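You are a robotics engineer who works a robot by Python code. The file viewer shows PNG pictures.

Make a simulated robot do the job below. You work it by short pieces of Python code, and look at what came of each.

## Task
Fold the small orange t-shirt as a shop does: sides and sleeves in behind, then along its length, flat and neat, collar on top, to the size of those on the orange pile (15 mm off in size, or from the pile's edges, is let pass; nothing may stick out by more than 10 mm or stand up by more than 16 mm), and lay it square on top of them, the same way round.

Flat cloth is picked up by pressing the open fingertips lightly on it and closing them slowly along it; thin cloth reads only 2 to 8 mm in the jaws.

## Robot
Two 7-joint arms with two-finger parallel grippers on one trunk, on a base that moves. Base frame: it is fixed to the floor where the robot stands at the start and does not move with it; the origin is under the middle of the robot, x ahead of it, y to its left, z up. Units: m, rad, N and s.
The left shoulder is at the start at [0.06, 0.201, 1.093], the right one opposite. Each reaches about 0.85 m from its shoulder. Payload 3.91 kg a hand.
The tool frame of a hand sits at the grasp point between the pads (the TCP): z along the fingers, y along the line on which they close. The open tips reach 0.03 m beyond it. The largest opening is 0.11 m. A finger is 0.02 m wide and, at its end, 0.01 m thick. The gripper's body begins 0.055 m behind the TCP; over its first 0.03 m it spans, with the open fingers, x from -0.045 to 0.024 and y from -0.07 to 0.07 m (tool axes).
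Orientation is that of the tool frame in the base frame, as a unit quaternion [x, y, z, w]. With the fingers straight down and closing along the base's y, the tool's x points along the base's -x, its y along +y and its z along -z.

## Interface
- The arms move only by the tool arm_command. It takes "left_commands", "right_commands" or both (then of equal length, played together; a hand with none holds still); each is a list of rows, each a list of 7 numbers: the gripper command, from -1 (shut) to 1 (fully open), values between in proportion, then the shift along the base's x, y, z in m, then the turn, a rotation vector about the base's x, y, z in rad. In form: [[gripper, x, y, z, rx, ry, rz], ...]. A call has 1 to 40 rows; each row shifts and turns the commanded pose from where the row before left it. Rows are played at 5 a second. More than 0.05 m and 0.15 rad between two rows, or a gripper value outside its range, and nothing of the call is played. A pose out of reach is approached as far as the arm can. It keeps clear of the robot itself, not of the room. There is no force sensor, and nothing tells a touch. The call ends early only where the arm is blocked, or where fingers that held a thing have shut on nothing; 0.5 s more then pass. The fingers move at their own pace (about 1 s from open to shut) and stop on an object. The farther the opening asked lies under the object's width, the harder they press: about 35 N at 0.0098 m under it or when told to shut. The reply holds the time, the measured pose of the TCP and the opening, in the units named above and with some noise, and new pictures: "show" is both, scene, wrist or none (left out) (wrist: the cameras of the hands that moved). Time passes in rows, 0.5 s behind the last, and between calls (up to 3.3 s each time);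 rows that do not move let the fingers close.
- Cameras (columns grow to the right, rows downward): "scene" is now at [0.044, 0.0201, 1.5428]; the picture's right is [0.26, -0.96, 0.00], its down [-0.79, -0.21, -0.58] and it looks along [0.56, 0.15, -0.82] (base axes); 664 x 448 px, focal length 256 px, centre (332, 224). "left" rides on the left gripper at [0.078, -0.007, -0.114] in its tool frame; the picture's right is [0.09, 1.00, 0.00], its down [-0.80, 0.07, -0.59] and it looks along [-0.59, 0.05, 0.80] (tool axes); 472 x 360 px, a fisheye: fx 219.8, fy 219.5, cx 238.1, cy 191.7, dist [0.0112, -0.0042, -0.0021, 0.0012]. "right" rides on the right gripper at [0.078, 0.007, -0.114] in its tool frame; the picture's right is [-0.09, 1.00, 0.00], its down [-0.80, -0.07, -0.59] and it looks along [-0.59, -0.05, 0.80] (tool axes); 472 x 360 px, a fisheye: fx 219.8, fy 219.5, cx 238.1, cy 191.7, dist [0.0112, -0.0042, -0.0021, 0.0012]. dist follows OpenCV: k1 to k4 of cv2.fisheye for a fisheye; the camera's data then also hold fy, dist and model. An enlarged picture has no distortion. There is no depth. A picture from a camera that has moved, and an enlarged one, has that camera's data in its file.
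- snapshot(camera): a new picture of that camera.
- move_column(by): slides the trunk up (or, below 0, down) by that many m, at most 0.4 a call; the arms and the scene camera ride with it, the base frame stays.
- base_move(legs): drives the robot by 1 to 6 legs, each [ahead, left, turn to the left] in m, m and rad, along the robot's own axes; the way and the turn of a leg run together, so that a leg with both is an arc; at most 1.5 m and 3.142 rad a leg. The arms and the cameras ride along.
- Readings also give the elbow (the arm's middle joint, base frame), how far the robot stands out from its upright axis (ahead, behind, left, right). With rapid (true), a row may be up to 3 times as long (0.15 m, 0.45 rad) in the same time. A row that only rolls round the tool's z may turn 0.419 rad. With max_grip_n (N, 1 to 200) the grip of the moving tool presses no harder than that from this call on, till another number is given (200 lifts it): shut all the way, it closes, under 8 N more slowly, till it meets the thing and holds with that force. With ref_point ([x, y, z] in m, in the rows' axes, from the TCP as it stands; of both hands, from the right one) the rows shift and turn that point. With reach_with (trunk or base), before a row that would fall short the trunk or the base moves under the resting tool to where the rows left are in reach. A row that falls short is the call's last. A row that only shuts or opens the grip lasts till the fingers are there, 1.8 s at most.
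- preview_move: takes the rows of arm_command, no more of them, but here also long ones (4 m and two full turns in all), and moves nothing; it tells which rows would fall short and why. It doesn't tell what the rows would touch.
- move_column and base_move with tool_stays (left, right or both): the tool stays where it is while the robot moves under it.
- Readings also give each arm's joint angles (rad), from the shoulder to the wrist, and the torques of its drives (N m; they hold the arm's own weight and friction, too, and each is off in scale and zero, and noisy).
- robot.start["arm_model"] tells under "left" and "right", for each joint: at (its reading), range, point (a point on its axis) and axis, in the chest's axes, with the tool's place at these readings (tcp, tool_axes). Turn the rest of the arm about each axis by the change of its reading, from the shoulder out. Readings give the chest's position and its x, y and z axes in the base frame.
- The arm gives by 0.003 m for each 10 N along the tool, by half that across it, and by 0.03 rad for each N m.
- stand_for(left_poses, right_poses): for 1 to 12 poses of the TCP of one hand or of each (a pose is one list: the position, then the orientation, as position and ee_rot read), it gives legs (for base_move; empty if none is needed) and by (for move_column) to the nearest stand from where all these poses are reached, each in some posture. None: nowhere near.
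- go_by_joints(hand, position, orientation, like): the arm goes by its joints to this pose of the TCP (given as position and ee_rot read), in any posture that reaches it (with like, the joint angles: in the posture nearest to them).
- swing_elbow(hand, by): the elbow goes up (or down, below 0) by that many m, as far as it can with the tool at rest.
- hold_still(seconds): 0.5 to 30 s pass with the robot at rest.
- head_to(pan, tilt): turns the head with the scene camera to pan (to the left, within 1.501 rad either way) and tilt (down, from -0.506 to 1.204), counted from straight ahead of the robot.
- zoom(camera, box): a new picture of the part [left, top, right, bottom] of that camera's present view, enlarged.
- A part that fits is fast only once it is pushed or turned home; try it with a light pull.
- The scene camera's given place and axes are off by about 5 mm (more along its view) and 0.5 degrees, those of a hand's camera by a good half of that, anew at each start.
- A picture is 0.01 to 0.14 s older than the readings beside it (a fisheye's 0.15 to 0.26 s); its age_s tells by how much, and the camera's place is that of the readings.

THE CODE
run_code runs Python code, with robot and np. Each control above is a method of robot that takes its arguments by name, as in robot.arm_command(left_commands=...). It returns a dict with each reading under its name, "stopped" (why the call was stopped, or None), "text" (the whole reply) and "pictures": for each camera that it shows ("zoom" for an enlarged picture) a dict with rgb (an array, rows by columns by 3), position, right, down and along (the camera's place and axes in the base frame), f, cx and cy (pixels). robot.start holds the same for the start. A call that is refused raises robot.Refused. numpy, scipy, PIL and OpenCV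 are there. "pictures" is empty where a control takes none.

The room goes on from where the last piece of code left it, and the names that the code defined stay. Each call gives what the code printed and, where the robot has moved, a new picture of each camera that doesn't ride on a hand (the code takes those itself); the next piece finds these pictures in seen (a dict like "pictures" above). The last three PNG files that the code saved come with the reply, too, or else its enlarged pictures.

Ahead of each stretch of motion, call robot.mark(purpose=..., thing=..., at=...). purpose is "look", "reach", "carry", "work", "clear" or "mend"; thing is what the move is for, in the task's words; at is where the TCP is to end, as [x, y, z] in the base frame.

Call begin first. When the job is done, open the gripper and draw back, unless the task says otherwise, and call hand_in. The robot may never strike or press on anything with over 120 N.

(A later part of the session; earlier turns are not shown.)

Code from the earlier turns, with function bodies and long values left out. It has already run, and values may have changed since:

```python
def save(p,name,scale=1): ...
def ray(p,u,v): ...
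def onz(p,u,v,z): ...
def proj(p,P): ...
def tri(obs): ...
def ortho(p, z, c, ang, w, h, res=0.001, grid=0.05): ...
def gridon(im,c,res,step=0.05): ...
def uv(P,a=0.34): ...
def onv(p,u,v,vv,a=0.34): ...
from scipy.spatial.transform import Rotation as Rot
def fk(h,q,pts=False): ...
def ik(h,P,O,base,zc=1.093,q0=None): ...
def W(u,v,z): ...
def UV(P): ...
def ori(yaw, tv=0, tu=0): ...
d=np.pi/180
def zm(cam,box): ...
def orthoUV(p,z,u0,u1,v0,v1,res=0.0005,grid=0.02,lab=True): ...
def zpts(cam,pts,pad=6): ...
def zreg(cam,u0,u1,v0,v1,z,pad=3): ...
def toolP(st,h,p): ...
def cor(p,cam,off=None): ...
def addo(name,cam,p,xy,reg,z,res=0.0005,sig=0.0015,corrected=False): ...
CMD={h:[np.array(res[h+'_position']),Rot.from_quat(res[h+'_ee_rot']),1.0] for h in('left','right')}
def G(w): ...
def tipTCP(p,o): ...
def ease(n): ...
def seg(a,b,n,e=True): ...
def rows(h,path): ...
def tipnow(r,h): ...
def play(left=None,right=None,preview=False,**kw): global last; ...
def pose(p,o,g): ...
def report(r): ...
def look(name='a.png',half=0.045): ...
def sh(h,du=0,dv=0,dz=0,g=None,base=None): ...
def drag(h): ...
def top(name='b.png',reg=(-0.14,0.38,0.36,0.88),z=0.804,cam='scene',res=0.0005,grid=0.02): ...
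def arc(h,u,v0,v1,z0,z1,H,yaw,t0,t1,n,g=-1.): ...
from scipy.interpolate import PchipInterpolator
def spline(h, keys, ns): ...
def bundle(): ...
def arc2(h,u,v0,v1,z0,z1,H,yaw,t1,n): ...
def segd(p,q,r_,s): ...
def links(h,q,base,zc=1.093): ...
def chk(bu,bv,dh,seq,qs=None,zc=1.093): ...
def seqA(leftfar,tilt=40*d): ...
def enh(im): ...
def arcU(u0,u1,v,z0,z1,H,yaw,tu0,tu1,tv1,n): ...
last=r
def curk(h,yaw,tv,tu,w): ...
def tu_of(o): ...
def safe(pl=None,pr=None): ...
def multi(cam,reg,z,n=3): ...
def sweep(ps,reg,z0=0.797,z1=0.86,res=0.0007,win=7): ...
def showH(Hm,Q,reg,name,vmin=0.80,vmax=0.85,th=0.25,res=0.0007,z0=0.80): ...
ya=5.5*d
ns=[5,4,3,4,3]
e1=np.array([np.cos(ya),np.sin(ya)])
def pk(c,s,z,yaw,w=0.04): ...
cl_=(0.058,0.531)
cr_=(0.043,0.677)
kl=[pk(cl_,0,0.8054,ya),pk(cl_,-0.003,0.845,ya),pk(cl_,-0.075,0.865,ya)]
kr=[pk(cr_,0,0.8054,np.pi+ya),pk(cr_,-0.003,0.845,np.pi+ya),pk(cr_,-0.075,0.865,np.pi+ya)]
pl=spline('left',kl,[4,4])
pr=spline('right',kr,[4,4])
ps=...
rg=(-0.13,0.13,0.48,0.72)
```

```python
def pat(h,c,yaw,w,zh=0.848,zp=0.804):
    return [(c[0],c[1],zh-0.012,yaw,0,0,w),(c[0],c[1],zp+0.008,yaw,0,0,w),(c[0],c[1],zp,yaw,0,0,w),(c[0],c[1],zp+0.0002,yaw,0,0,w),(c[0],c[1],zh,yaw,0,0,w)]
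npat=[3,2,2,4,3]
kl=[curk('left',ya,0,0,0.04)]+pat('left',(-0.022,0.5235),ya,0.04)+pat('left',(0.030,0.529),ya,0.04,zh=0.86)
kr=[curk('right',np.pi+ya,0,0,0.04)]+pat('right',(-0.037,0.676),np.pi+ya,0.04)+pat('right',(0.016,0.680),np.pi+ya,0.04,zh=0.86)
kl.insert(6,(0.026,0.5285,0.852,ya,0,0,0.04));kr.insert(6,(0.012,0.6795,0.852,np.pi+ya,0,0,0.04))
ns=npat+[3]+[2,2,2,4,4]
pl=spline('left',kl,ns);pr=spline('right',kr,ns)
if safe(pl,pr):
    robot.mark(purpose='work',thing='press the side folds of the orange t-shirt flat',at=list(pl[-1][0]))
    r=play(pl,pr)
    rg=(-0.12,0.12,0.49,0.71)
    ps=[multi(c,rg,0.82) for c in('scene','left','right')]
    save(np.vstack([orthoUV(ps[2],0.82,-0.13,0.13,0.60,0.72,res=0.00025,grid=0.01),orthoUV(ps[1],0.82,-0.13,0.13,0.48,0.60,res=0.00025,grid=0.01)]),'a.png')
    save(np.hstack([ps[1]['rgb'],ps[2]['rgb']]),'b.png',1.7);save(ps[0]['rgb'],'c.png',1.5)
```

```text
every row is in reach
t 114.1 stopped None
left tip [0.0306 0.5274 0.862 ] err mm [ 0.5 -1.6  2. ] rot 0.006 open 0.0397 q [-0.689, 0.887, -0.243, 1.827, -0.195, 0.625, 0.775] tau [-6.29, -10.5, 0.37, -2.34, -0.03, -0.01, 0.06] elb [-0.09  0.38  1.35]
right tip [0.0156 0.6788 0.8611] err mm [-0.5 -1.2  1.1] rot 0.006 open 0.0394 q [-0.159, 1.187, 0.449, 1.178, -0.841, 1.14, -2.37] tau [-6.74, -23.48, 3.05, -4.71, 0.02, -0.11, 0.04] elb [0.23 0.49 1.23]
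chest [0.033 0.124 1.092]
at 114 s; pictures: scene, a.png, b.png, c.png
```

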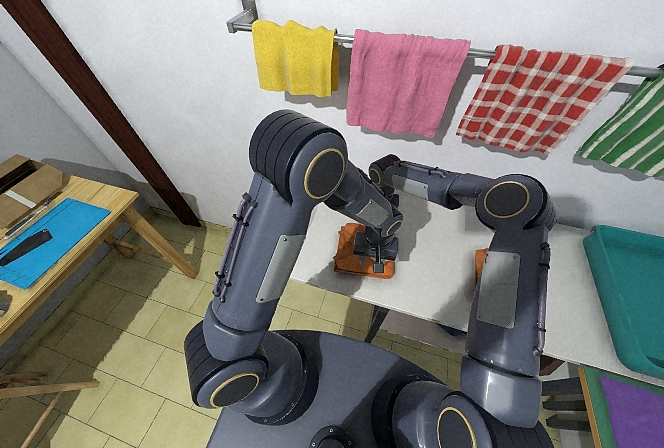

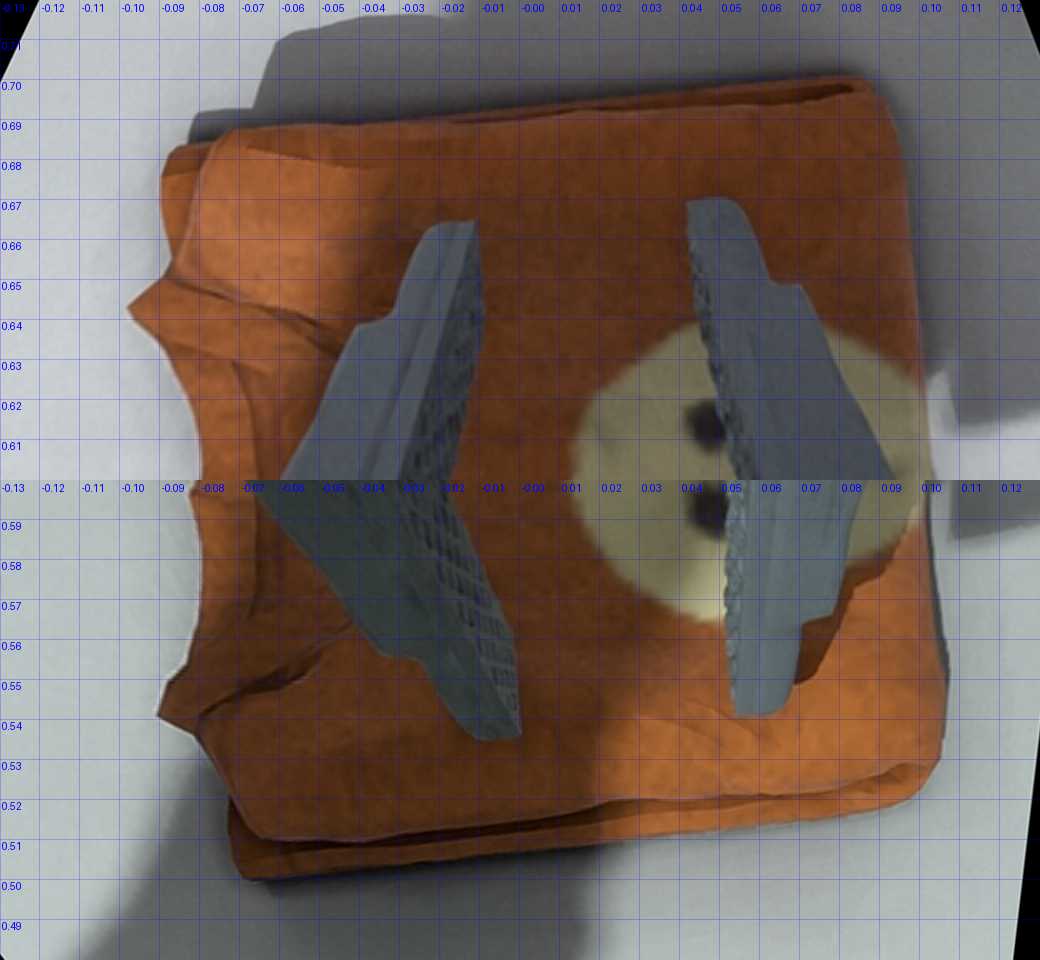

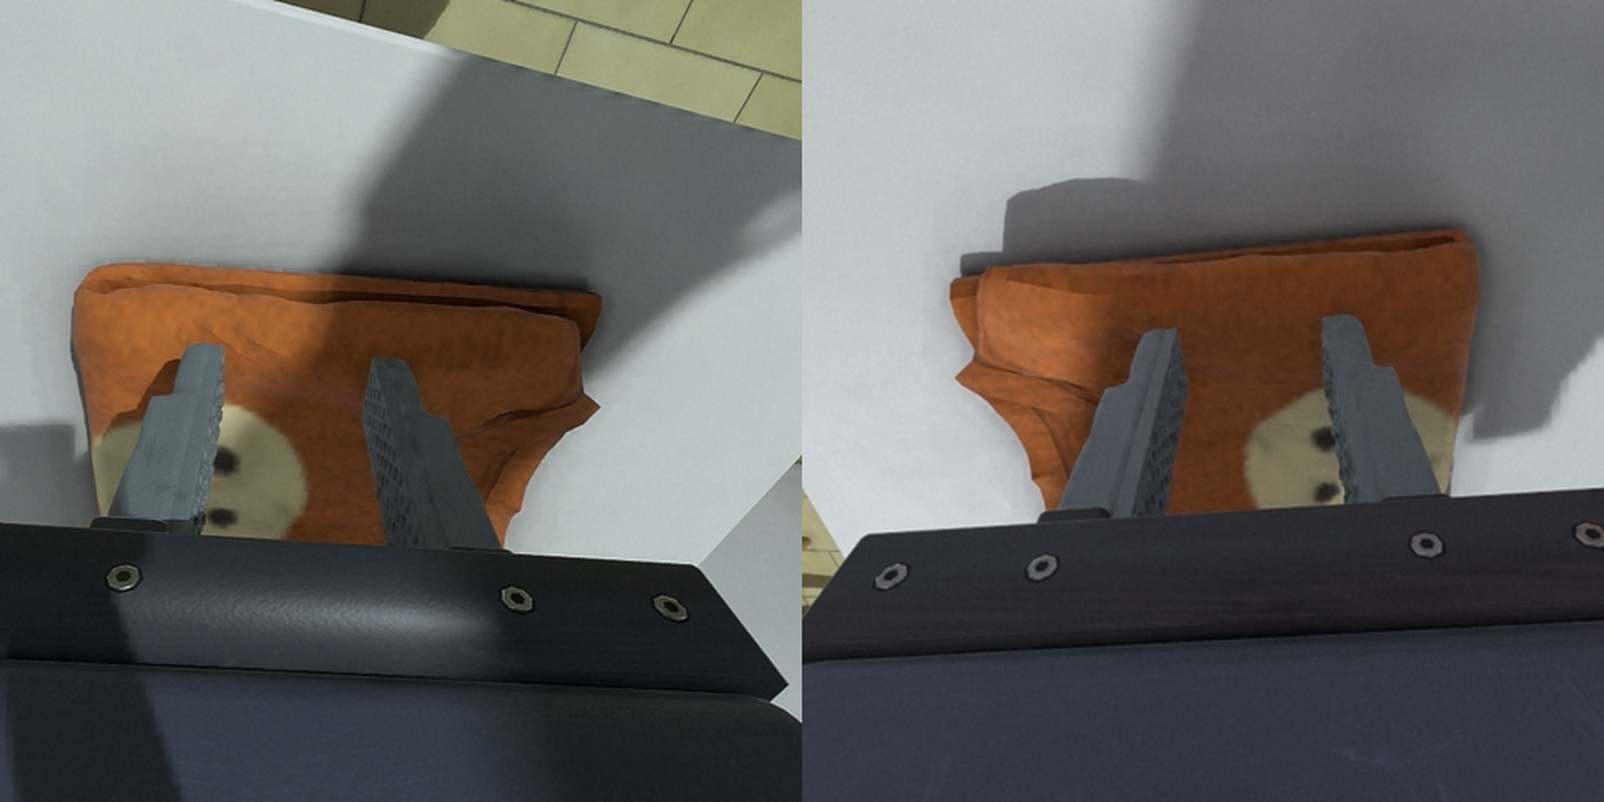

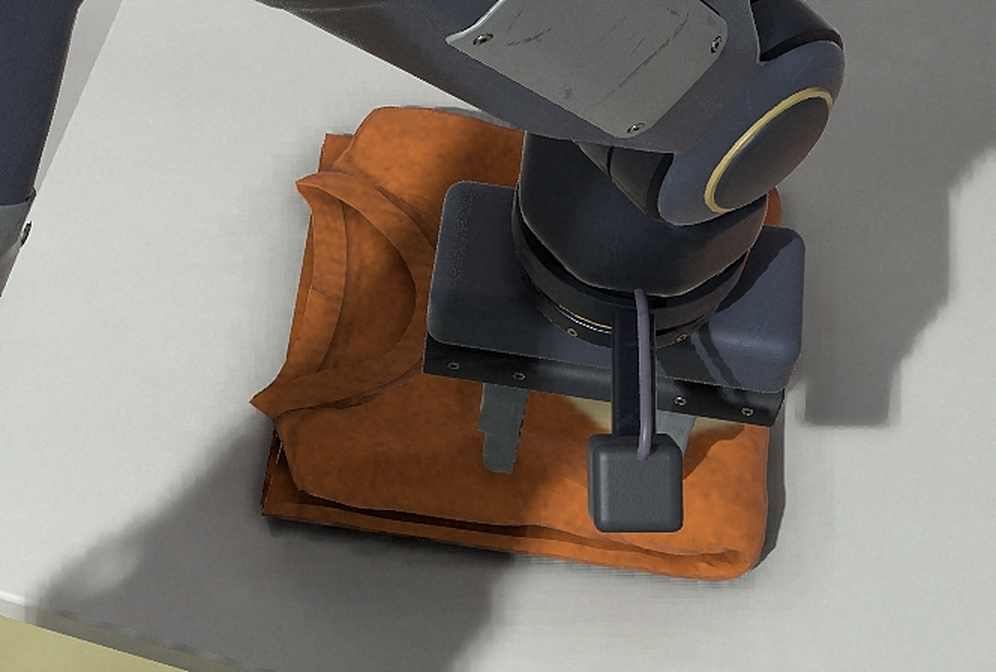

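```python
def two(c,ang,z,w,s=-0.012,half=0.073):
    a=np.array([np.cos(ang),np.sin(ang)]);b=np.array([-np.sin(ang),np.cos(ang)]);c=np.array(c)
    pL=c+a*s-b*half;pR=c+a*s+b*half
    return (pL[0],pL[1],z,ang,0,0,w),(pR[0],pR[1],z,np.pi+ang,0,0,w)
c0=(0.003,0.601);a0=6.2*d
K=[two(c0,a0,0.85,0.088),two(c0,a0,0.848,0.088),two(c0,a0,0.815,0.088),two(c0,a0,0.8035,0.088),two(c0,a0,0.8036,0.088)]
kl=[curk('left',ya,0,0,0.04)]+[k[0] for k in K];kr=[curk('right',np.pi+ya,0,0,0.04)]+[k[1] for k in K]
ns=[4,2,3,3,4]
pl=spline('left',kl,ns);pr=spline('right',kr,ns)
if safe(pl,pr):
    robot.mark(purpose='reach',thing='folded orange t-shirt',at=list(pl[-1][0]))
    r=play(pl,pr);look(half=0.11)
```

```text
every row is in reach
t 117.4 stopped None
left tip [-5.000e-04  5.259e-01  8.088e-01] err mm [ 0.4 -1.3  5.2] rot 0.004 open 0.0879 q [-0.602, 0.984, -0.264, 1.871, -0.211, 0.461, 0.738] tau [-5.14, -7.93, 0.59, -0.96, 0.07, -0.25, 0.05] elb [-0.08  0.41  1.32]
right tip [-0.0175  0.6712  0.8085] err mm [-0.7 -1.   4.9] rot 0.003 open 0.0879 q [-0.206, 1.321, 0.417, 1.117, -0.867, 1.072, -2.34] tau [-5.17, -17.77, 1.68, -3.55, -0.04, -0.36, 0.0] elb [0.2  0.5  1.19]
chest [0.032 0.122 1.092]
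at 118 s; pictures: scene, a.png
```

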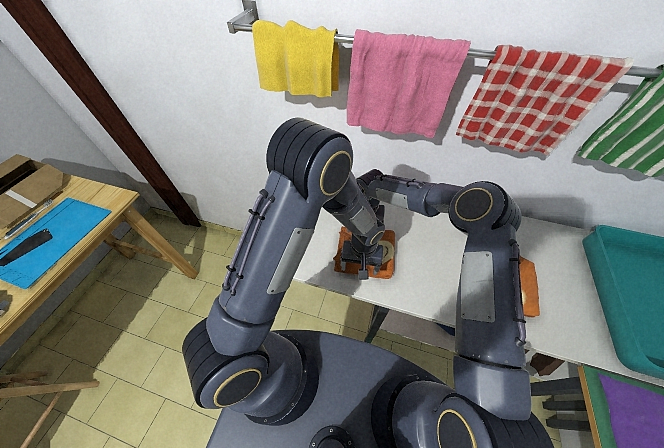

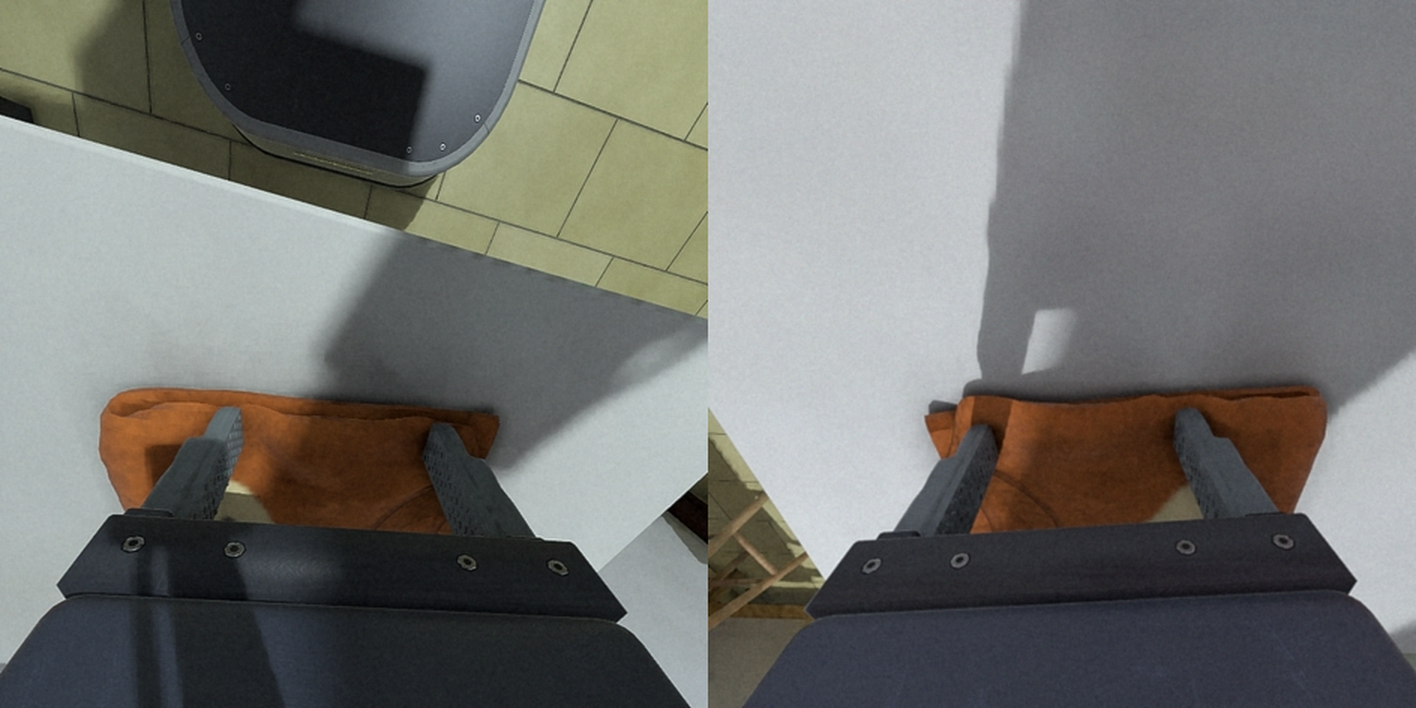

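```python
Kc=np.array([[0.003,0.601,6.2*d,0.8036],[0.004,0.601,6.0*d,0.8055],[0.085,0.592,-42*d,0.8055],[0.165,0.56,-86*d,0.8055],[0.18,0.52,-90.5*d,0.8055],[0.18,0.488,-90.5*d,0.8055]])
tt=np.r_[0,np.cumsum([2,13,12,5,5])];fK=PchipInterpolator(tt,Kc,axis=0)
SLl=[];SLr=[]
for k in fK(np.arange(1,tt[-1]+1)):
    a_,b_=two(k[:2],k[2],k[3],0.088)
    SLl.append(pose(a_[:3],ori(a_[3]),G(0.088)));SLr.append(pose(b_[:3],ori(b_[3]),G(0.088)))
if safe(SLl,SLr):
    robot.mark(purpose='work',thing="turn the folded orange t-shirt and slide it to the table's edge",at=list(SLl[-1][0]))
    r=play(SLl[:12],SLr[:12]);look(half=0.11)
```

```text
every row is in reach
t 120.7 stopped None
left tip [0.0171 0.5357 0.8095] err mm [-0.1 -1.5  4. ] rot 0.005 open 0.0879 q [-0.52, 0.995, -0.124, 1.81, -0.421, 0.529, 0.321] tau [-6.05, -9.48, 1.16, -0.86, -0.07, -0.16, -0.05] elb [-0.1   0.43  1.31]
right tip [0.0864 0.6647 0.8092] err mm [-1.6 -0.2  3.7] rot 0.005 open 0.0879 q [-0.058, 1.134, 0.305, 1.367, -0.815, 0.92, -1.841] tau [-4.71, -18.65, 1.4, -3.55, -0.06, 0.14, 0.01] elb [0.27 0.49 1.23]
chest [0.033 0.123 1.092]
at 121 s; pictures: scene, a.png
```

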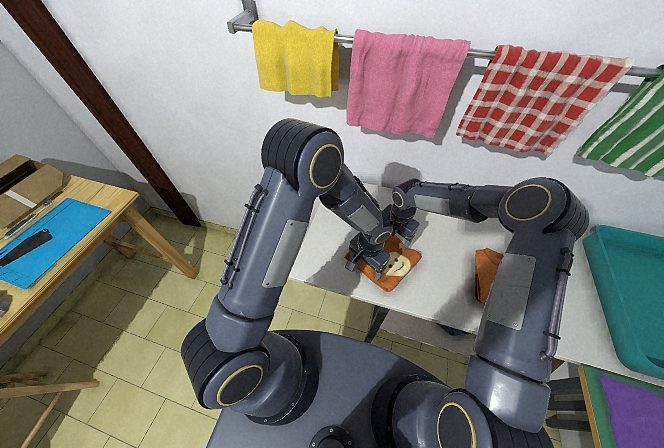

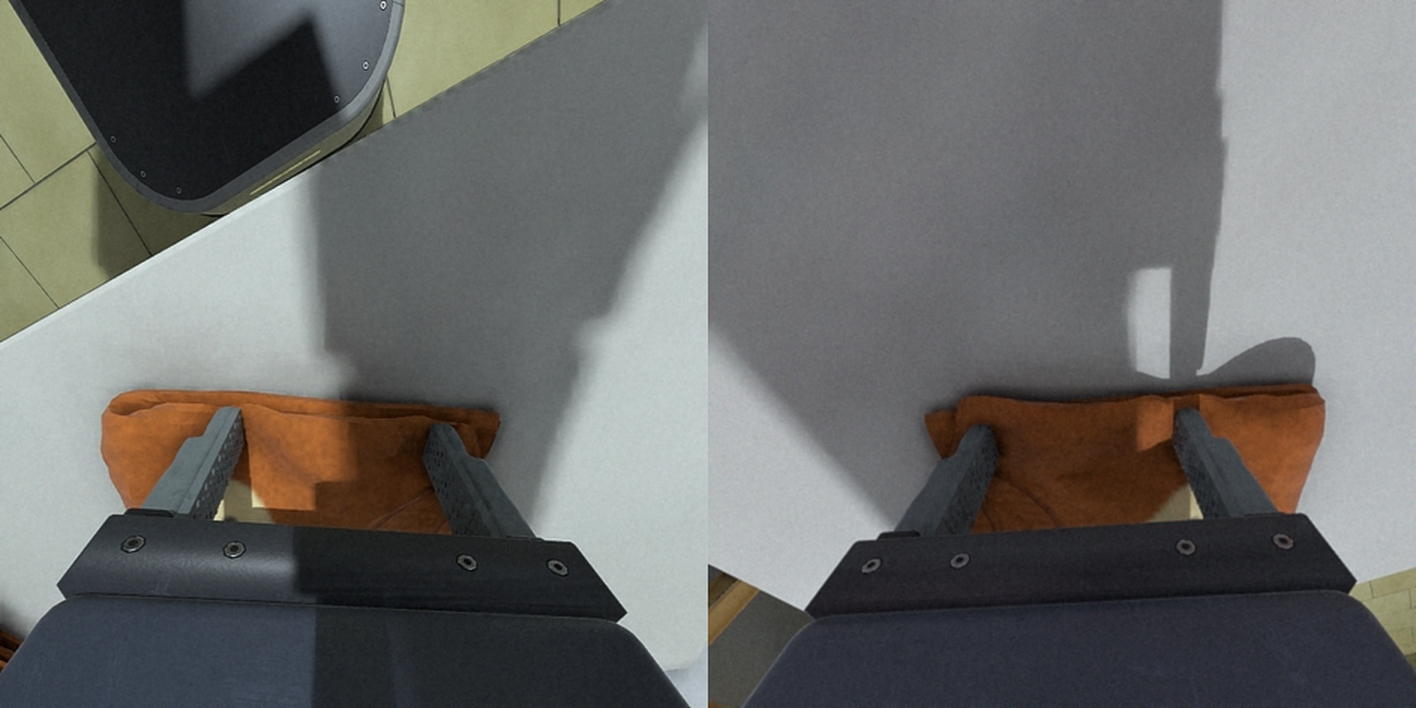

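```python
r=play(SLl[12:],SLr[12:]);look(half=0.11)
T8=top('c.png',reg=(0.04,0.56,0.36,0.74),z=0.815,res=0.0005)
```

```text
t 127.0 stopped None
left tip [0.1081 0.4997 0.8092] err mm [ 0.9 -0.9  3.7] rot 0.004 open 0.0879 q [-0.538, 1.101, 0.154, 1.723, -0.716, 0.668, -0.319] tau [-5.59, -9.67, 2.06, -0.68, 0.17, 0.13, -0.02] elb [-0.08  0.44  1.29]
right tip [0.2532 0.4996 0.8089] err mm [0.2 0.2 3.4] rot 0.003 open 0.0879 q [0.009, 0.709, -0.124, 2.117, -0.782, 0.386, -0.923] tau [-3.54, -12.09, 0.54, -0.38, 0.12, 0.1, 0.02] elb [0.32 0.4  1.33]
chest [0.033 0.123 1.092]
at 127 s; pictures: scene, a.png, c.png
```

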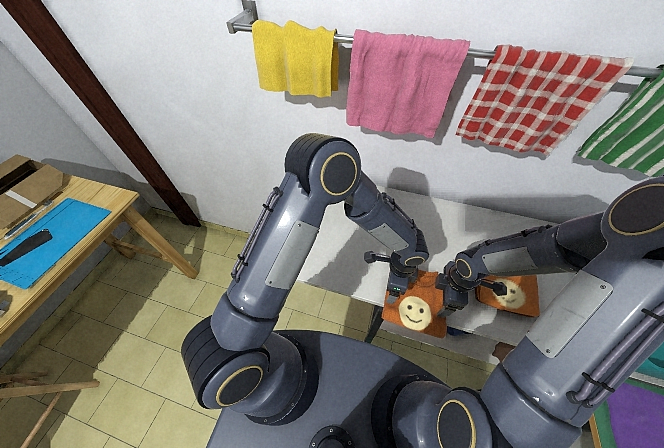

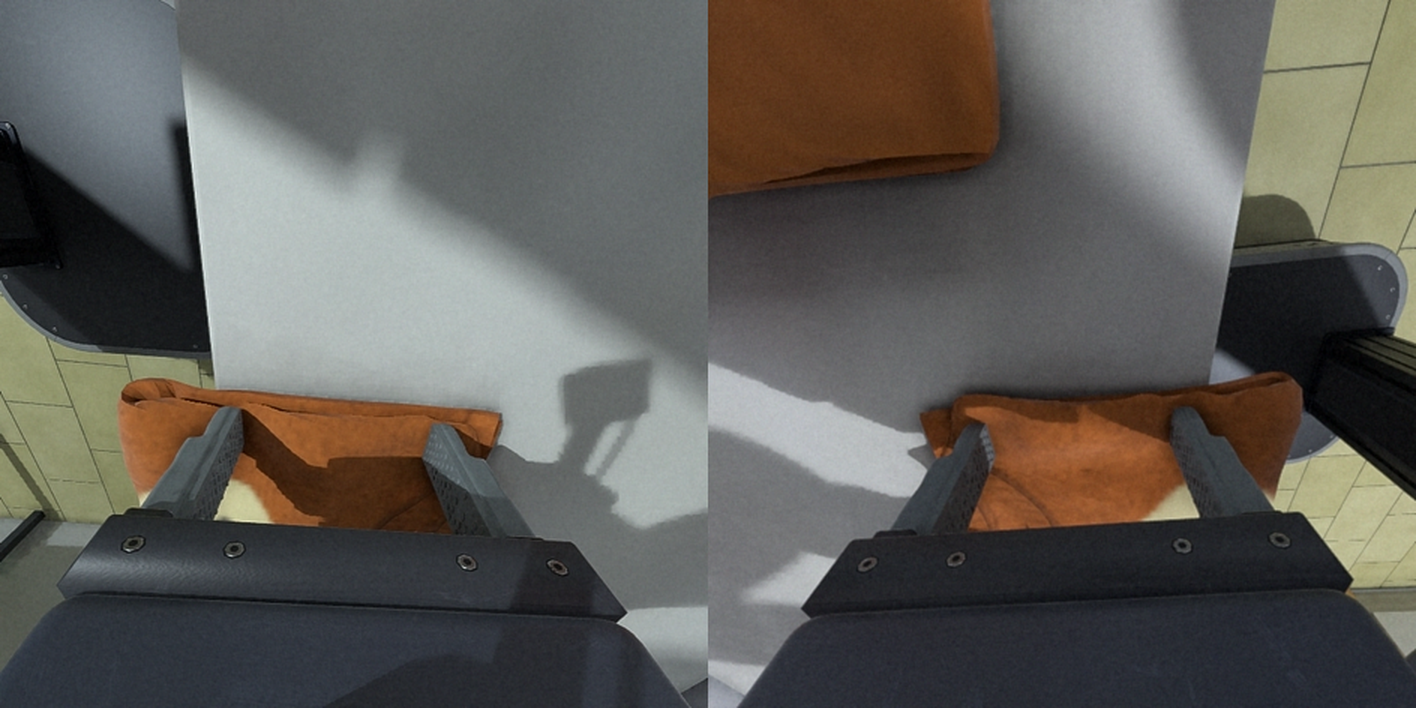

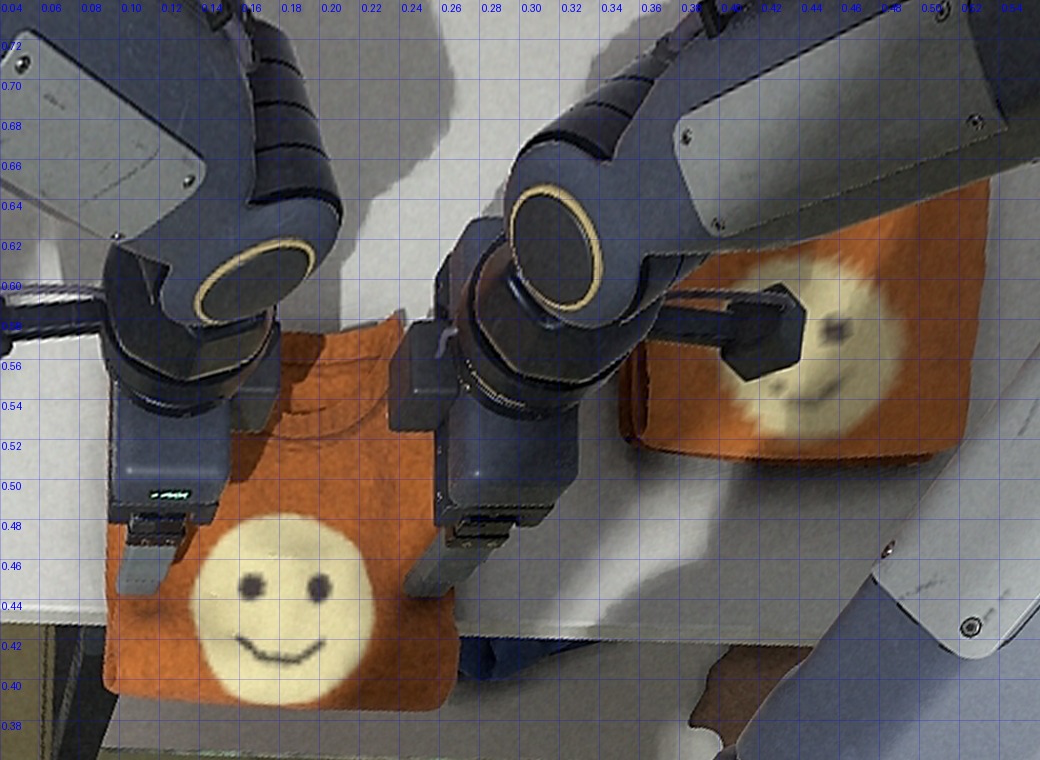

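```python
def seqC(tv=68*d):
    s=[]
    for u,v,z in((0.18,0.37,0.80),(0.18,0.428,0.805),(0.18,0.50,0.97),(0.437,0.60,0.99),(0.437,0.545,0.85),(0.437,0.47,0.86)):
        s.append((pose((u-0.065,v,z),ori(-90*d,tv),-1),pose((u+0.065,v,z),ori(90*d,tv),-1)))
    return s
q0={'left':[0.3,0.6,0.3,2.2,-0.2,-0.7,-1.3],'right':[-0.3,0.6,-0.3,2.2,0.2,-0.7,1.3]}
for bu,bv in((0.27,-0.03),(0.27,-0.10),(0.27,-0.16)): chk(bu,bv,0,seqC(),qs=q0)
l=robot.snapshot(camera='left')['pictures']['left'];r_=robot.snapshot(camera='right')['pictures']['right']
save(np.hstack([l['rgb'],r_['rgb']]),'a.png',1.7)
rgF=(-0.4,1.0,-0.8,0.6)
save(np.hstack([orthoUV(p,0.0,*rgF,res=0.0025,grid=0.1) for p in(l,r_,seen['scene'])]),'b.png')
```

```text
stand 0.27 -0.03 0
[([0.09, 1.51, -0.08, 2.37, 0.02, -1.95, -1.85], np.float64(0.0)), ([0.66, 2.01, 0.81, 2.24, -0.26, -1.73, 2.95], np.float64(0.039))] clear [0.192, 0.191, 0.192, 0.298, 0.423]
[([0.06, 1.36, -0.06, 2.27, 0.04, -1.7, -1.87], np.float64(0.0)), ([0.61, 2.01, 0.94, 2.1, -0.2, -1.66, 2.95], np.float64(0.028))] clear [0.17, 0.169, 0.17, 0.305, 0.429]
[([-0.07, 0.69, 0.06, 2.32, 0.28, -1.1, -2.02], np.float64(0.0)), ([0.34, 1.89, 1.38, 2.04, 0.02, -1.84, 2.89], np.float64(0.0))] clear [0.13, 0.13, 0.13, 0.296, 0.404]
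[([-0.47, 1.12, 0.29, 1.54, 0.92, -1.06, -2.54], np.float64(0.0)), ([1.03, 1.65, 1.62, 1.99, 0.38, -1.16, 2.51], np.float64(0.0))] clear [0.13, 0.13, 0.13, 0.415, 0.351]
[([-0.47, 1.42, 0.23, 1.6, 0.72, -1.26, -2.22], np.float64(0.0)), ([1.31, 1.93, 1.31, 2.05, -0.04, -0.96, 2.58], np.float64(0.0))] clear [0.13, 0.13, 0.13, 0.401, 0.337]
[([-0.54, 1.4, 0.29, 1.8, 0.78, -1.44, -2.12], np.float64(0.0)), ([1.5, 1.93, 1.19, 2.29, -0.11, -1.03, 2.58], np.float64(0.0))] clear [0.13, 0.13, 0.13, 0.395, 0.283]
stand 0.27 -0.1 0
[([0.08, 1.36, -0.05, 2.23, 0.03, -1.65, -1.88], np.float64(0.0)), ([0.61, 2.01, 0.95, 2.06, -0.19, -1.62, 2.95], np.float64(0.027))] clear [0.168, 0.168, 0.168, 0.311, 0.433]
[([0.06, 1.27, -0.03, 2.1, 0.05, -1.43, -1.9], np.float64(0.0)), ([0.57, 2.01, 1.05, 1.9, -0.15, -1.52, 2.95], np.float64(0.018))] clear [0.154, 0.154, 0.154, 0.328, 0.439]
[([-0.07, 0.75, 0.03, 2.08, 0.28, -0.91, -2.05], np.float64(0.0)), ([0.34, 1.83, 1.41, 1.83, 0.08, -1.62, 2.87], np.float64(0.0))] clear [0.13, 0.13, 0.13, 0.335, 0.425]
[([-0.44, 1.21, 0.24, 1.28, 0.96, -0.9, -2.67], np.float64(0.0)), ([0.89, 1.6, 1.58, 1.72, 0.41, -1.01, 2.51], np.float64(0.0))] clear [0.13, 0.13, 0.13, 0.413, 0.388]
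[([-0.42, 1.45, 0.2, 1.38, 0.71, -1.07, -2.33], np.float64(0.0)), ([1.13, 1.89, 1.38, 1.81, 0.03, -0.88, 2.59], np.float64(0.0))] clear [0.13, 0.13, 0.13, 0.404, 0.375]
[([-0.48, 1.39, 0.23, 1.63, 0.74, -1.26, -2.22], np.float64(0.0)), ([1.3, 1.9, 1.31, 2.08, -0.02, -0.99, 2.59], np.float64(0.0))] clear [0.13, 0.13, 0.13, 0.401, 0.331]
stand 0.27 -0.16 0
[([0.07, 1.29, -0.04, 2.08, 0.04, -1.43, -1.9], np.float64(0.0)), ([0.57, 2.01, 1.05, 1.89, -0.15, -1.51, 2.95], np.float64(0.019))] clear [0.155, 0.155, 0.155, 0.33, 0.441]
[([0.06, 1.25, -0.03, 1.92, 0.06, -1.23, -1.92], np.float64(0.0)), ([0.52, 2.01, 1.14, 1.72, -0.12, -1.39, 2.95], np.float64(0.012))] clear [0.145, 0.145, 0.145, 0.347, 0.445]
[([-0.09, 0.82, -0.01, 1.86, 0.29, -0.76, -2.07], np.float64(0.0)), ([0.31, 1.8, 1.44, 1.63, 0.12, -1.45, 2.84], np.float64(0.0))] clear [0.13, 0.13, 0.13, 0.359, 0.435]
[([-0.41, 1.32, 0.25, 0.99, 1.04, -0.78, -2.86], np.float64(0.0)), ([0.76, 1.57, 1.56, 1.46, 0.46, -0.88, 2.47], np.float64(0.0))] clear [0.13, 0.13, 0.13, 0.411, 0.401]
[([-0.38, 1.51, 0.2, 1.14, 0.73, -0.92, -2.46], np.float64(0.0)), ([0.98, 1.87, 1.44, 1.58, 0.09, -0.79, 2.58], np.float64(0.0))] clear [0.13, 0.13, 0.13, 0.405, 0.394]
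[([-0.42, 1.42, 0.23, 1.44, 0.71, -1.12, -2.32], np.float64(0.0)), ([1.16, 1.88, 1.38, 1.88, 0.04, -0.92, 2.58], np.float64(0.0))] clear [0.13, 0.13, 0.13, 0.405, 0.366]
at 127 s; pictures: a.png, b.png
```

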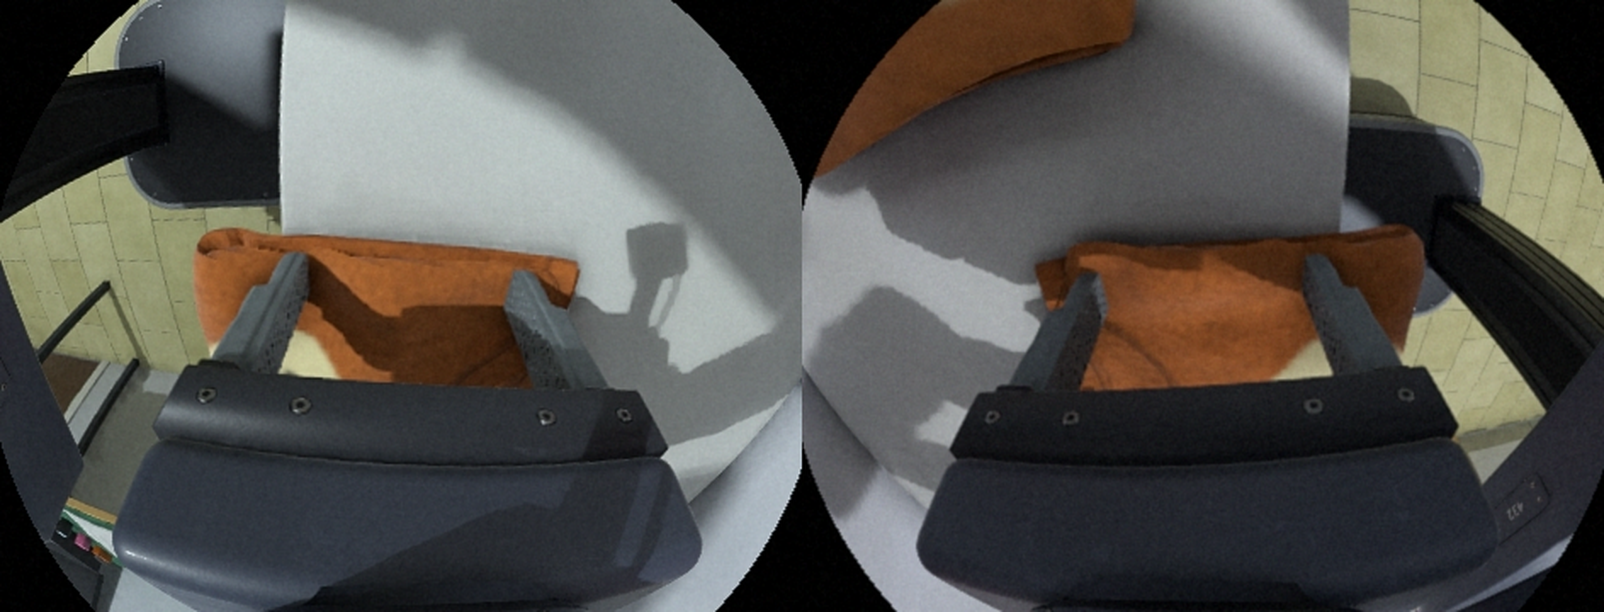

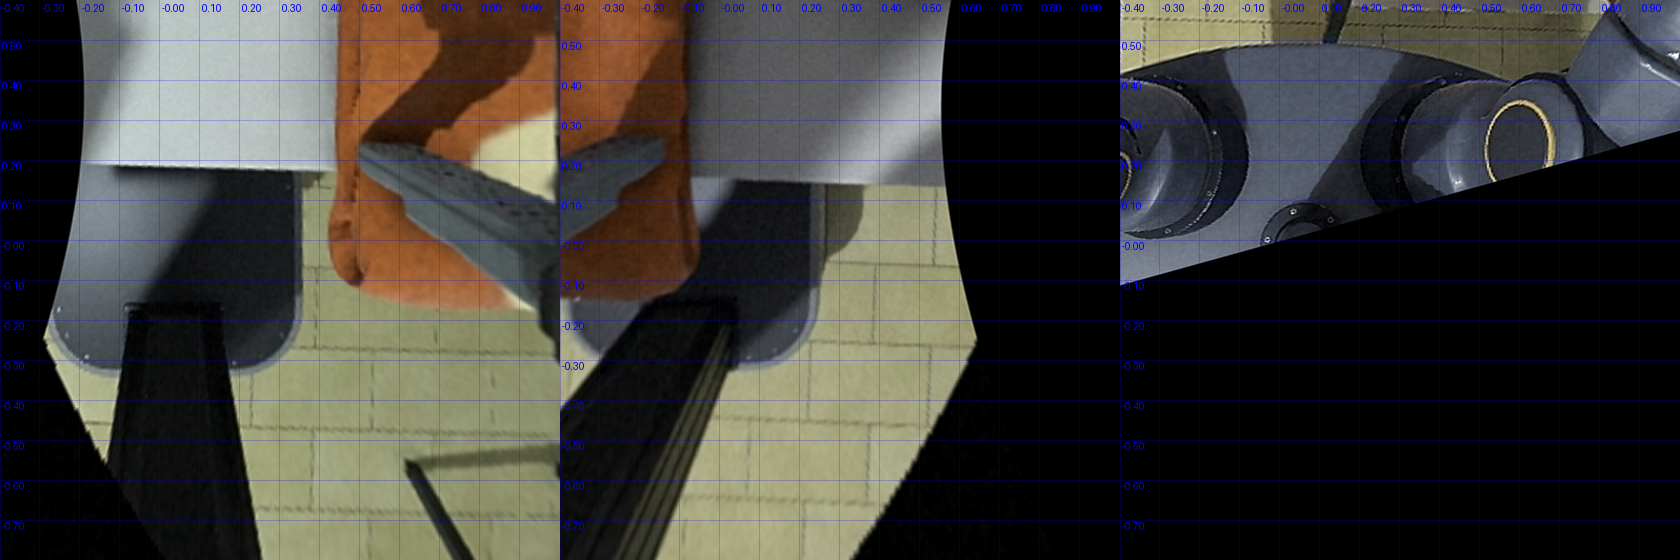

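```python
q0={'left':[0.06,1.3,-0.05,2.2,0,-1.5,-1.87],'right':[-0.06,1.3,0.06,2.2,0,-1.5,-1.27]}
chk(0.27,-0.10,0,seqC(),qs=q0)
pl=seg(CMD['left'],sh('left',dz=0.075),5);pr=seg(CMD['right'],sh('right',dz=0.075),5)
robot.mark(purpose='clear',thing='folded orange t-shirt',at=list(pl[-1][0]))
r=play(pl,pr)
rg=(0.07,0.29,0.37,0.61)
ps=[multi(c,rg,0.82) for c in('scene','left','right')]
Hm,Q=sweep(ps,rg,z0=0.785);showH(Hm,Q,rg,'a.png')
save(np.hstack([orthoUV(p,0.82,*rg,res=0.0004,grid=0.01) for p in ps]),'b.png')
PRp=multi('right',(0.33,0.54,0.49,0.72),0.825);save(orthoUV(PRp,0.828,0.33,0.55,0.49,0.73,res=0.0003,grid=0.01),'c.png');print(UV(PRp['position']))
```

```text
stand 0.27 -0.1 0
[([0.07, 1.36, -0.05, 2.23, 0.03, -1.65, -1.87], np.float64(0.0)), ([-0.43, 1.51, 0.17, 1.96, 0.6, -1.58, -1.9], np.float64(0.0))] clear [0.13, 0.13, 0.13, 0.281, 0.31]
[([0.06, 1.27, -0.04, 2.1, 0.05, -1.43, -1.89], np.float64(0.0)), ([-0.38, 1.45, 0.13, 1.84, 0.55, -1.41, -1.98], np.float64(0.0))] clear [0.13, 0.13, 0.13, 0.303, 0.33]
[([-0.08, 0.75, 0.02, 2.08, 0.28, -0.91, -2.05], np.float64(0.0)), ([-0.39, 1.01, 0.21, 1.83, 0.77, -1.08, -2.32], np.float64(0.0))] clear [0.13, 0.13, 0.13, 0.333, 0.386]
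[([-0.44, 1.21, 0.24, 1.28, 0.97, -0.9, -2.67], np.float64(0.0)), ([0.22, 0.78, 0.2, 1.72, 0.19, -0.57, -2.21], np.float64(0.0))] clear [0.13, 0.13, 0.13, 0.401, 0.355]
[([-0.43, 1.45, 0.19, 1.38, 0.72, -1.07, -2.32], np.float64(0.0)), ([0.37, 1.07, 0.19, 1.81, -0.09, -0.93, -2.1], np.float64(0.0))] clear [0.13, 0.13, 0.13, 0.391, 0.345]
[([-0.49, 1.39, 0.23, 1.63, 0.74, -1.26, -2.21], np.float64(0.0)), ([0.42, 1.0, 0.17, 2.08, -0.13, -1.12, -2.09], np.float64(0.0))] clear [0.13, 0.13, 0.13, 0.391, 0.314]
t 129.3 stopped None
left tip [0.1069 0.499  0.8818] err mm [-0.2 -1.5  1.3] rot 0.006 open 0.0882 q [-0.532, 0.937, 0.23, 1.735, -0.634, 0.831, -0.377] tau [-5.69, -12.01, 3.22, -2.64, 0.05, 0.07, -0.01] elb [-0.11  0.42  1.33]
right tip [0.2536 0.4981 0.8816] err mm [ 0.6 -1.3  1.1] rot 0.003 open 0.0879 q [0.044, 0.482, 0.01, 2.131, -0.644, 0.614, -1.049] tau [-3.87, -12.96, 1.35, -3.93, 0.02, -0.05, 0.02] elb [0.34 0.34 1.37]
chest [0.033 0.123 1.092]
[0.33429278 0.48935856 1.02434587]
at 129 s; pictures: scene, a.png, b.png, c.png
```

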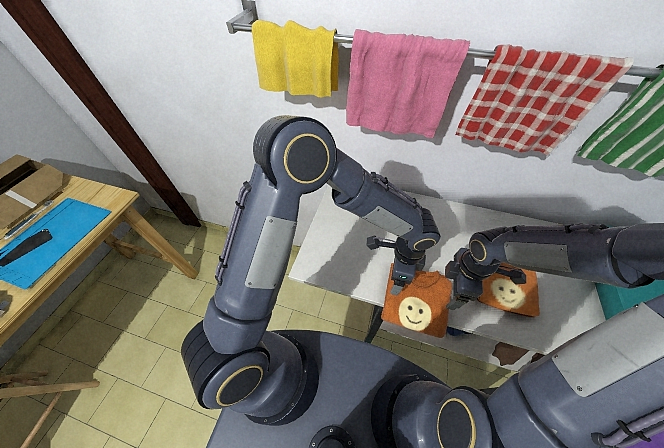

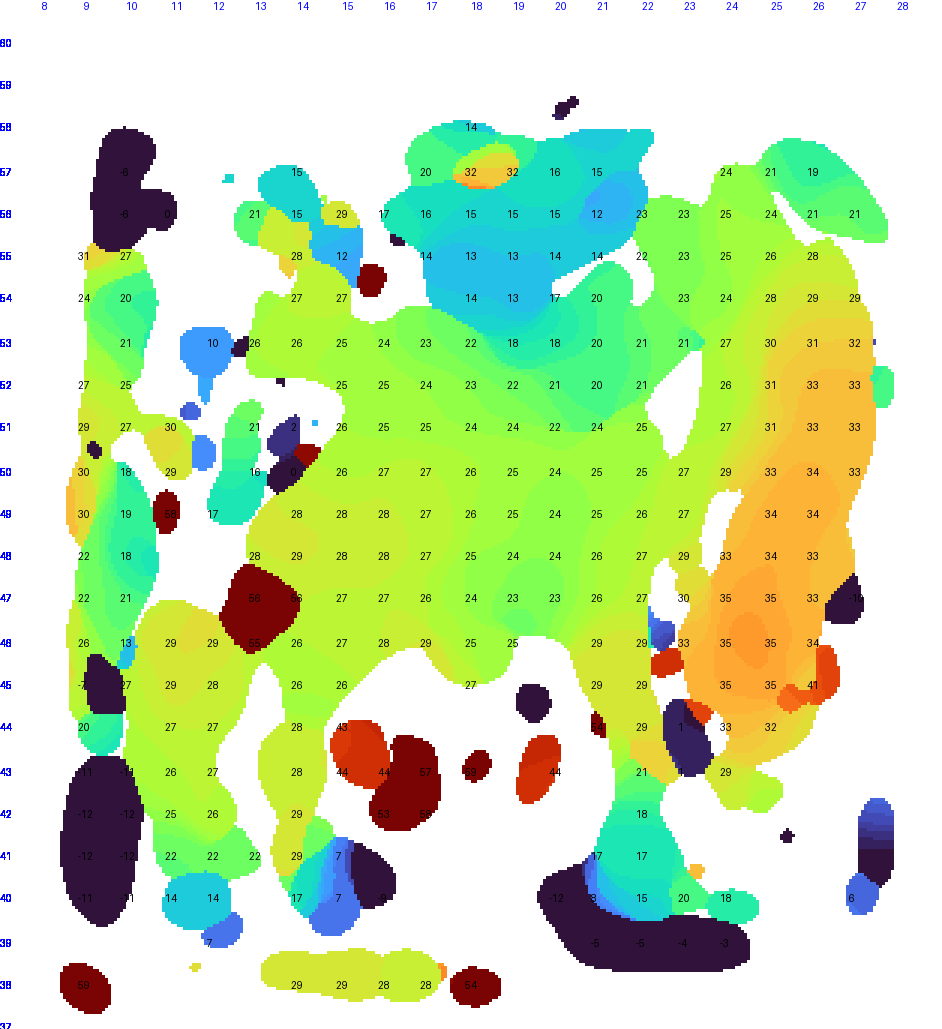

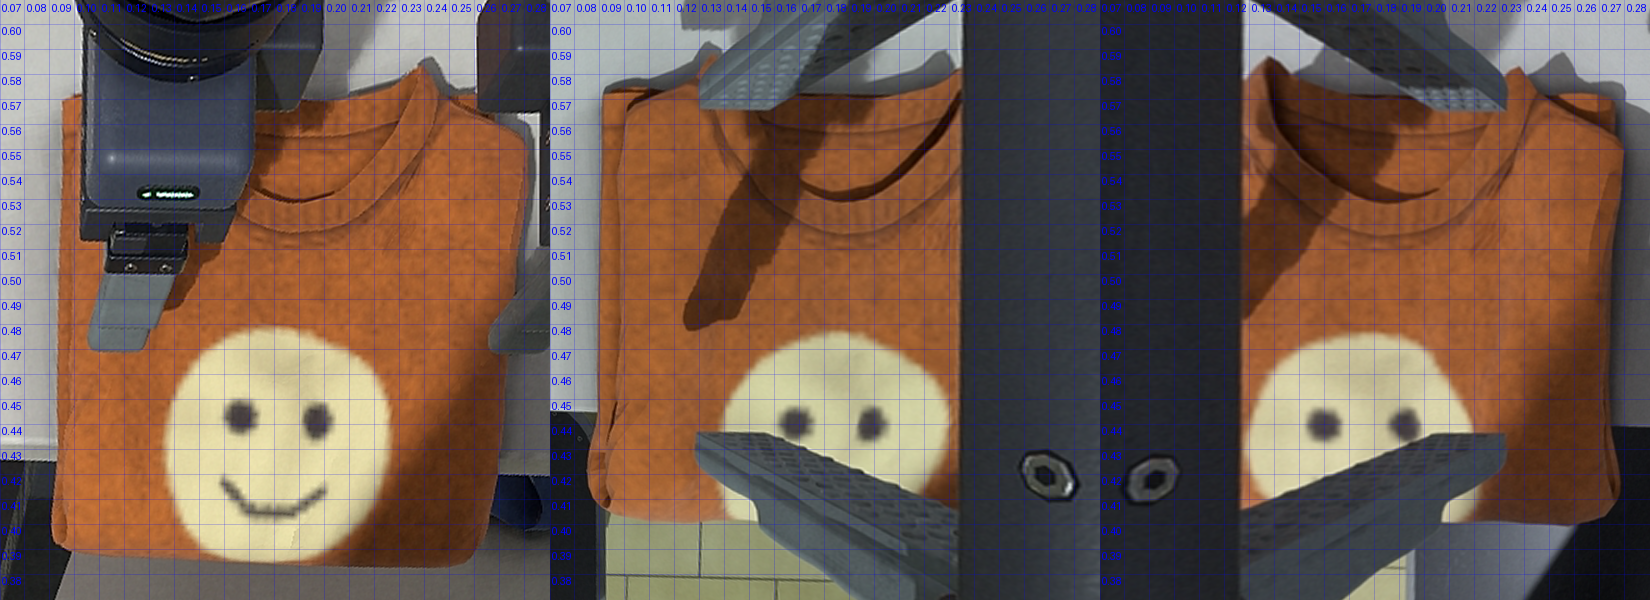

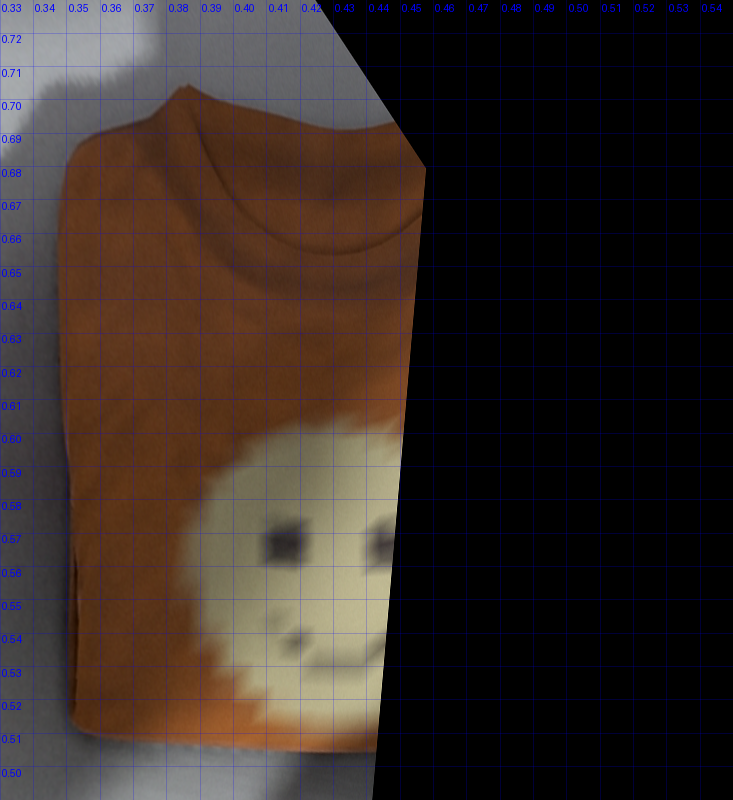

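```python
robot.mark(purpose='reach',thing='folded end of the orange t-shirt',at=list(W(0.11,0.40,0.815)))
pre=dict(last)
r=robot.base_move(legs=[[-0.225,-0.237,0]]);last=r
def resync(h):
    CMD[h]=[np.array(last[h+'_position'])+W(0,0.0014,-0.0012),Rot.from_quat(last[h+'_ee_rot']),CMD[h][2]]
resync('left');resync('right');report(r);print(r['robot x, y, heading'],r['stands out'])
tvC=68*d
def toPre(h,u,yaw):
    k0=curk(h,yaw,0,0,0.088)
    key=[(u+(k0[0]-u)*0.45,0.30,0.875,yaw,30*d,0,0.088),(u+(k0[0]-u)*0.05,0.335,0.825,yaw,62*d,0,0.088),(u,0.36,0.805,yaw,tvC,0,0.088)]
    return seg(CMD[h],pose(key[0][:3],ori(yaw,30*d),G(0.088)),7,e=False)+spline(h,key,[8,4])
pl=toPre('left',0.112,-90*d);pr=toPre('right',0.250,90*d)
play(pl,pr,preview=True)
```

```text
t 131.8 stopped None
left tip [0.3486 0.2819 0.882 ] err mm [-0.  -1.4  1.2] rot 0.0 open 0.0882 q [-0.534, 0.937, 0.232, 1.735, -0.634, 0.831, -0.377] tau [-6.12, -11.81, 2.79, -2.36, -0.06, 0.0, 0.0] elb [0.13 0.2  1.33]
right tip [0.4951 0.28   0.8815] err mm [ 0.  -1.4  1.2] rot 0.0 open 0.0879 q [0.044, 0.482, 0.009, 2.131, -0.644, 0.614, -1.049] tau [-3.78, -13.29, 1.46, -4.01, 0.01, -0.07, 0.01] elb [0.58 0.12 1.37]
chest [ 0.272 -0.093  1.092]
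[0.0079, -0.2882, 0.373] [0.44, 0.29, 0.3, 0.38]
left_commands 19 max step 0.019 0.096
right_commands 19 max step 0.02 0.096
left hand would fall short: row 11 (row 11: the arm would meet the other arm; short by 0.009 m and 0.035 rad; another posture of the arm reaches the last pose; with reach_with the robot looks for a place from which the rows are in reach)
at 132 s; pictures: scene
```

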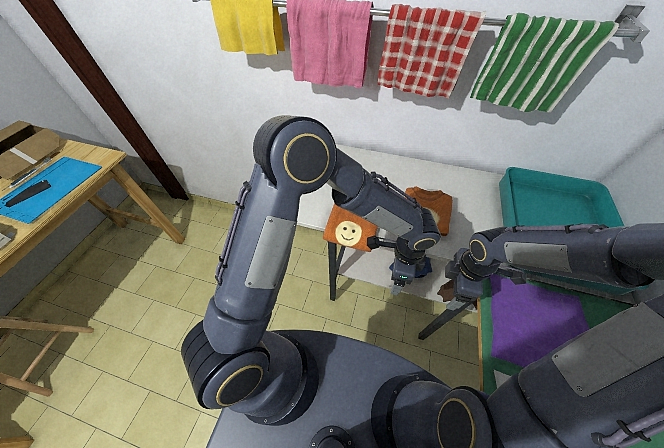

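```python
def chestT():
    c=np.array(last['chest position']);Mx=np.array(last['chest axes']).T;uu,_,vt=np.linalg.svd(Mx);return c,uu@vt
def jointpath(h,target,qg,n):
    c,Mx=chestT();hd=last['robot x, y, heading'][2]
    q1,e,er=ik(h,target[0],target[1].as_matrix(),(c[0],c[1],hd),c[2],q0=qg)
    qa=np.array(last[h+'_joint angles']);out=[]
    def F(q):
        P,O=fk(h,q);return c+Mx@P,Rot.from_matrix(Mx@O)
    Pa,Oa=F(qa);Pb,Ob=F(q1)
    da=CMD[h][0]-Pa;db=target[0]-Pb;ra=(CMD[h][1]*Oa.inv()).as_rotvec();rb=(target[1]*Ob.inv()).as_rotvec()
    for s in ease(n):
        P,O=F(qa+(q1-qa)*s);out.append([P+da*(1-s)+db*s,Rot.from_rotvec(ra*(1-s)+rb*s)*O,CMD[h][2]+(target[2]-CMD[h][2])*s])
    return out,q1
tL=pose((0.112,0.355,0.806),ori(-90*d,tvC),G(0.088));tR=pose((0.250,0.355,0.806),ori(90*d,tvC),G(0.088))
pl,qL=jointpath('left',tL,[0.07,1.36,-0.05,2.23,0.03,-1.65,-1.87],18);pr,qR=jointpath('right',tR,[-0.43,1.51,0.17,1.96,0.6,-1.58,-1.9],18)
print(qL.round(2),qR.round(2))
for a_,b_ in zip(pl,pr): print(UV(a_[0]+a_[1].apply([0,0,.03])).round(3),UV(b_[0]+b_[1].apply([0,0,.03])).round(3))
play(pl,pr,preview=True)
```

```text
[ 0.08  1.37 -0.07  2.3   0.02 -1.74 -1.86] [-0.45  1.52  0.19  2.02  0.63 -1.64 -1.88]
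[0.354 0.282 0.869] [0.472 0.291 0.873]
[0.36  0.282 0.856] [0.444 0.301 0.867]
[0.366 0.282 0.842] [0.413 0.313 0.861]
[0.372 0.283 0.829] [0.378 0.325 0.855]
[0.377 0.287 0.817] [0.343 0.337 0.851]
[0.378 0.294 0.806] [0.31  0.349 0.847]
[0.376 0.304 0.797] [0.279 0.361 0.844]
[0.367 0.316 0.79 ] [0.254 0.371 0.841]
[0.352 0.33  0.784] [0.234 0.38  0.836]
[0.331 0.343 0.78 ] [0.221 0.386 0.831]
[0.304 0.355 0.778] [0.214 0.389 0.825]
[0.274 0.364 0.778] [0.213 0.39  0.819]
[0.241 0.369 0.779] [0.216 0.387 0.814]
[0.209 0.37  0.782] [0.222 0.383 0.809]
[0.179 0.369 0.787] [0.229 0.376 0.807]
[0.152 0.365 0.793] [0.237 0.369 0.805]
[0.13 0.36 0.8 ] [0.244 0.362 0.805]
[0.112 0.355 0.806] [0.25  0.355 0.806]
left_commands 18 max step 0.03 0.135
right_commands 18 max step 0.035 0.101
right hand would fall short: row 6, 7, 12 (row 6: the arm would meet the other arm; short by 0.025 m and 0.07 rad; another posture of the arm reaches the last pose; with reach_with the robot looks for a place from which the rows are in reach)
at 132 s; pictures: scene
```

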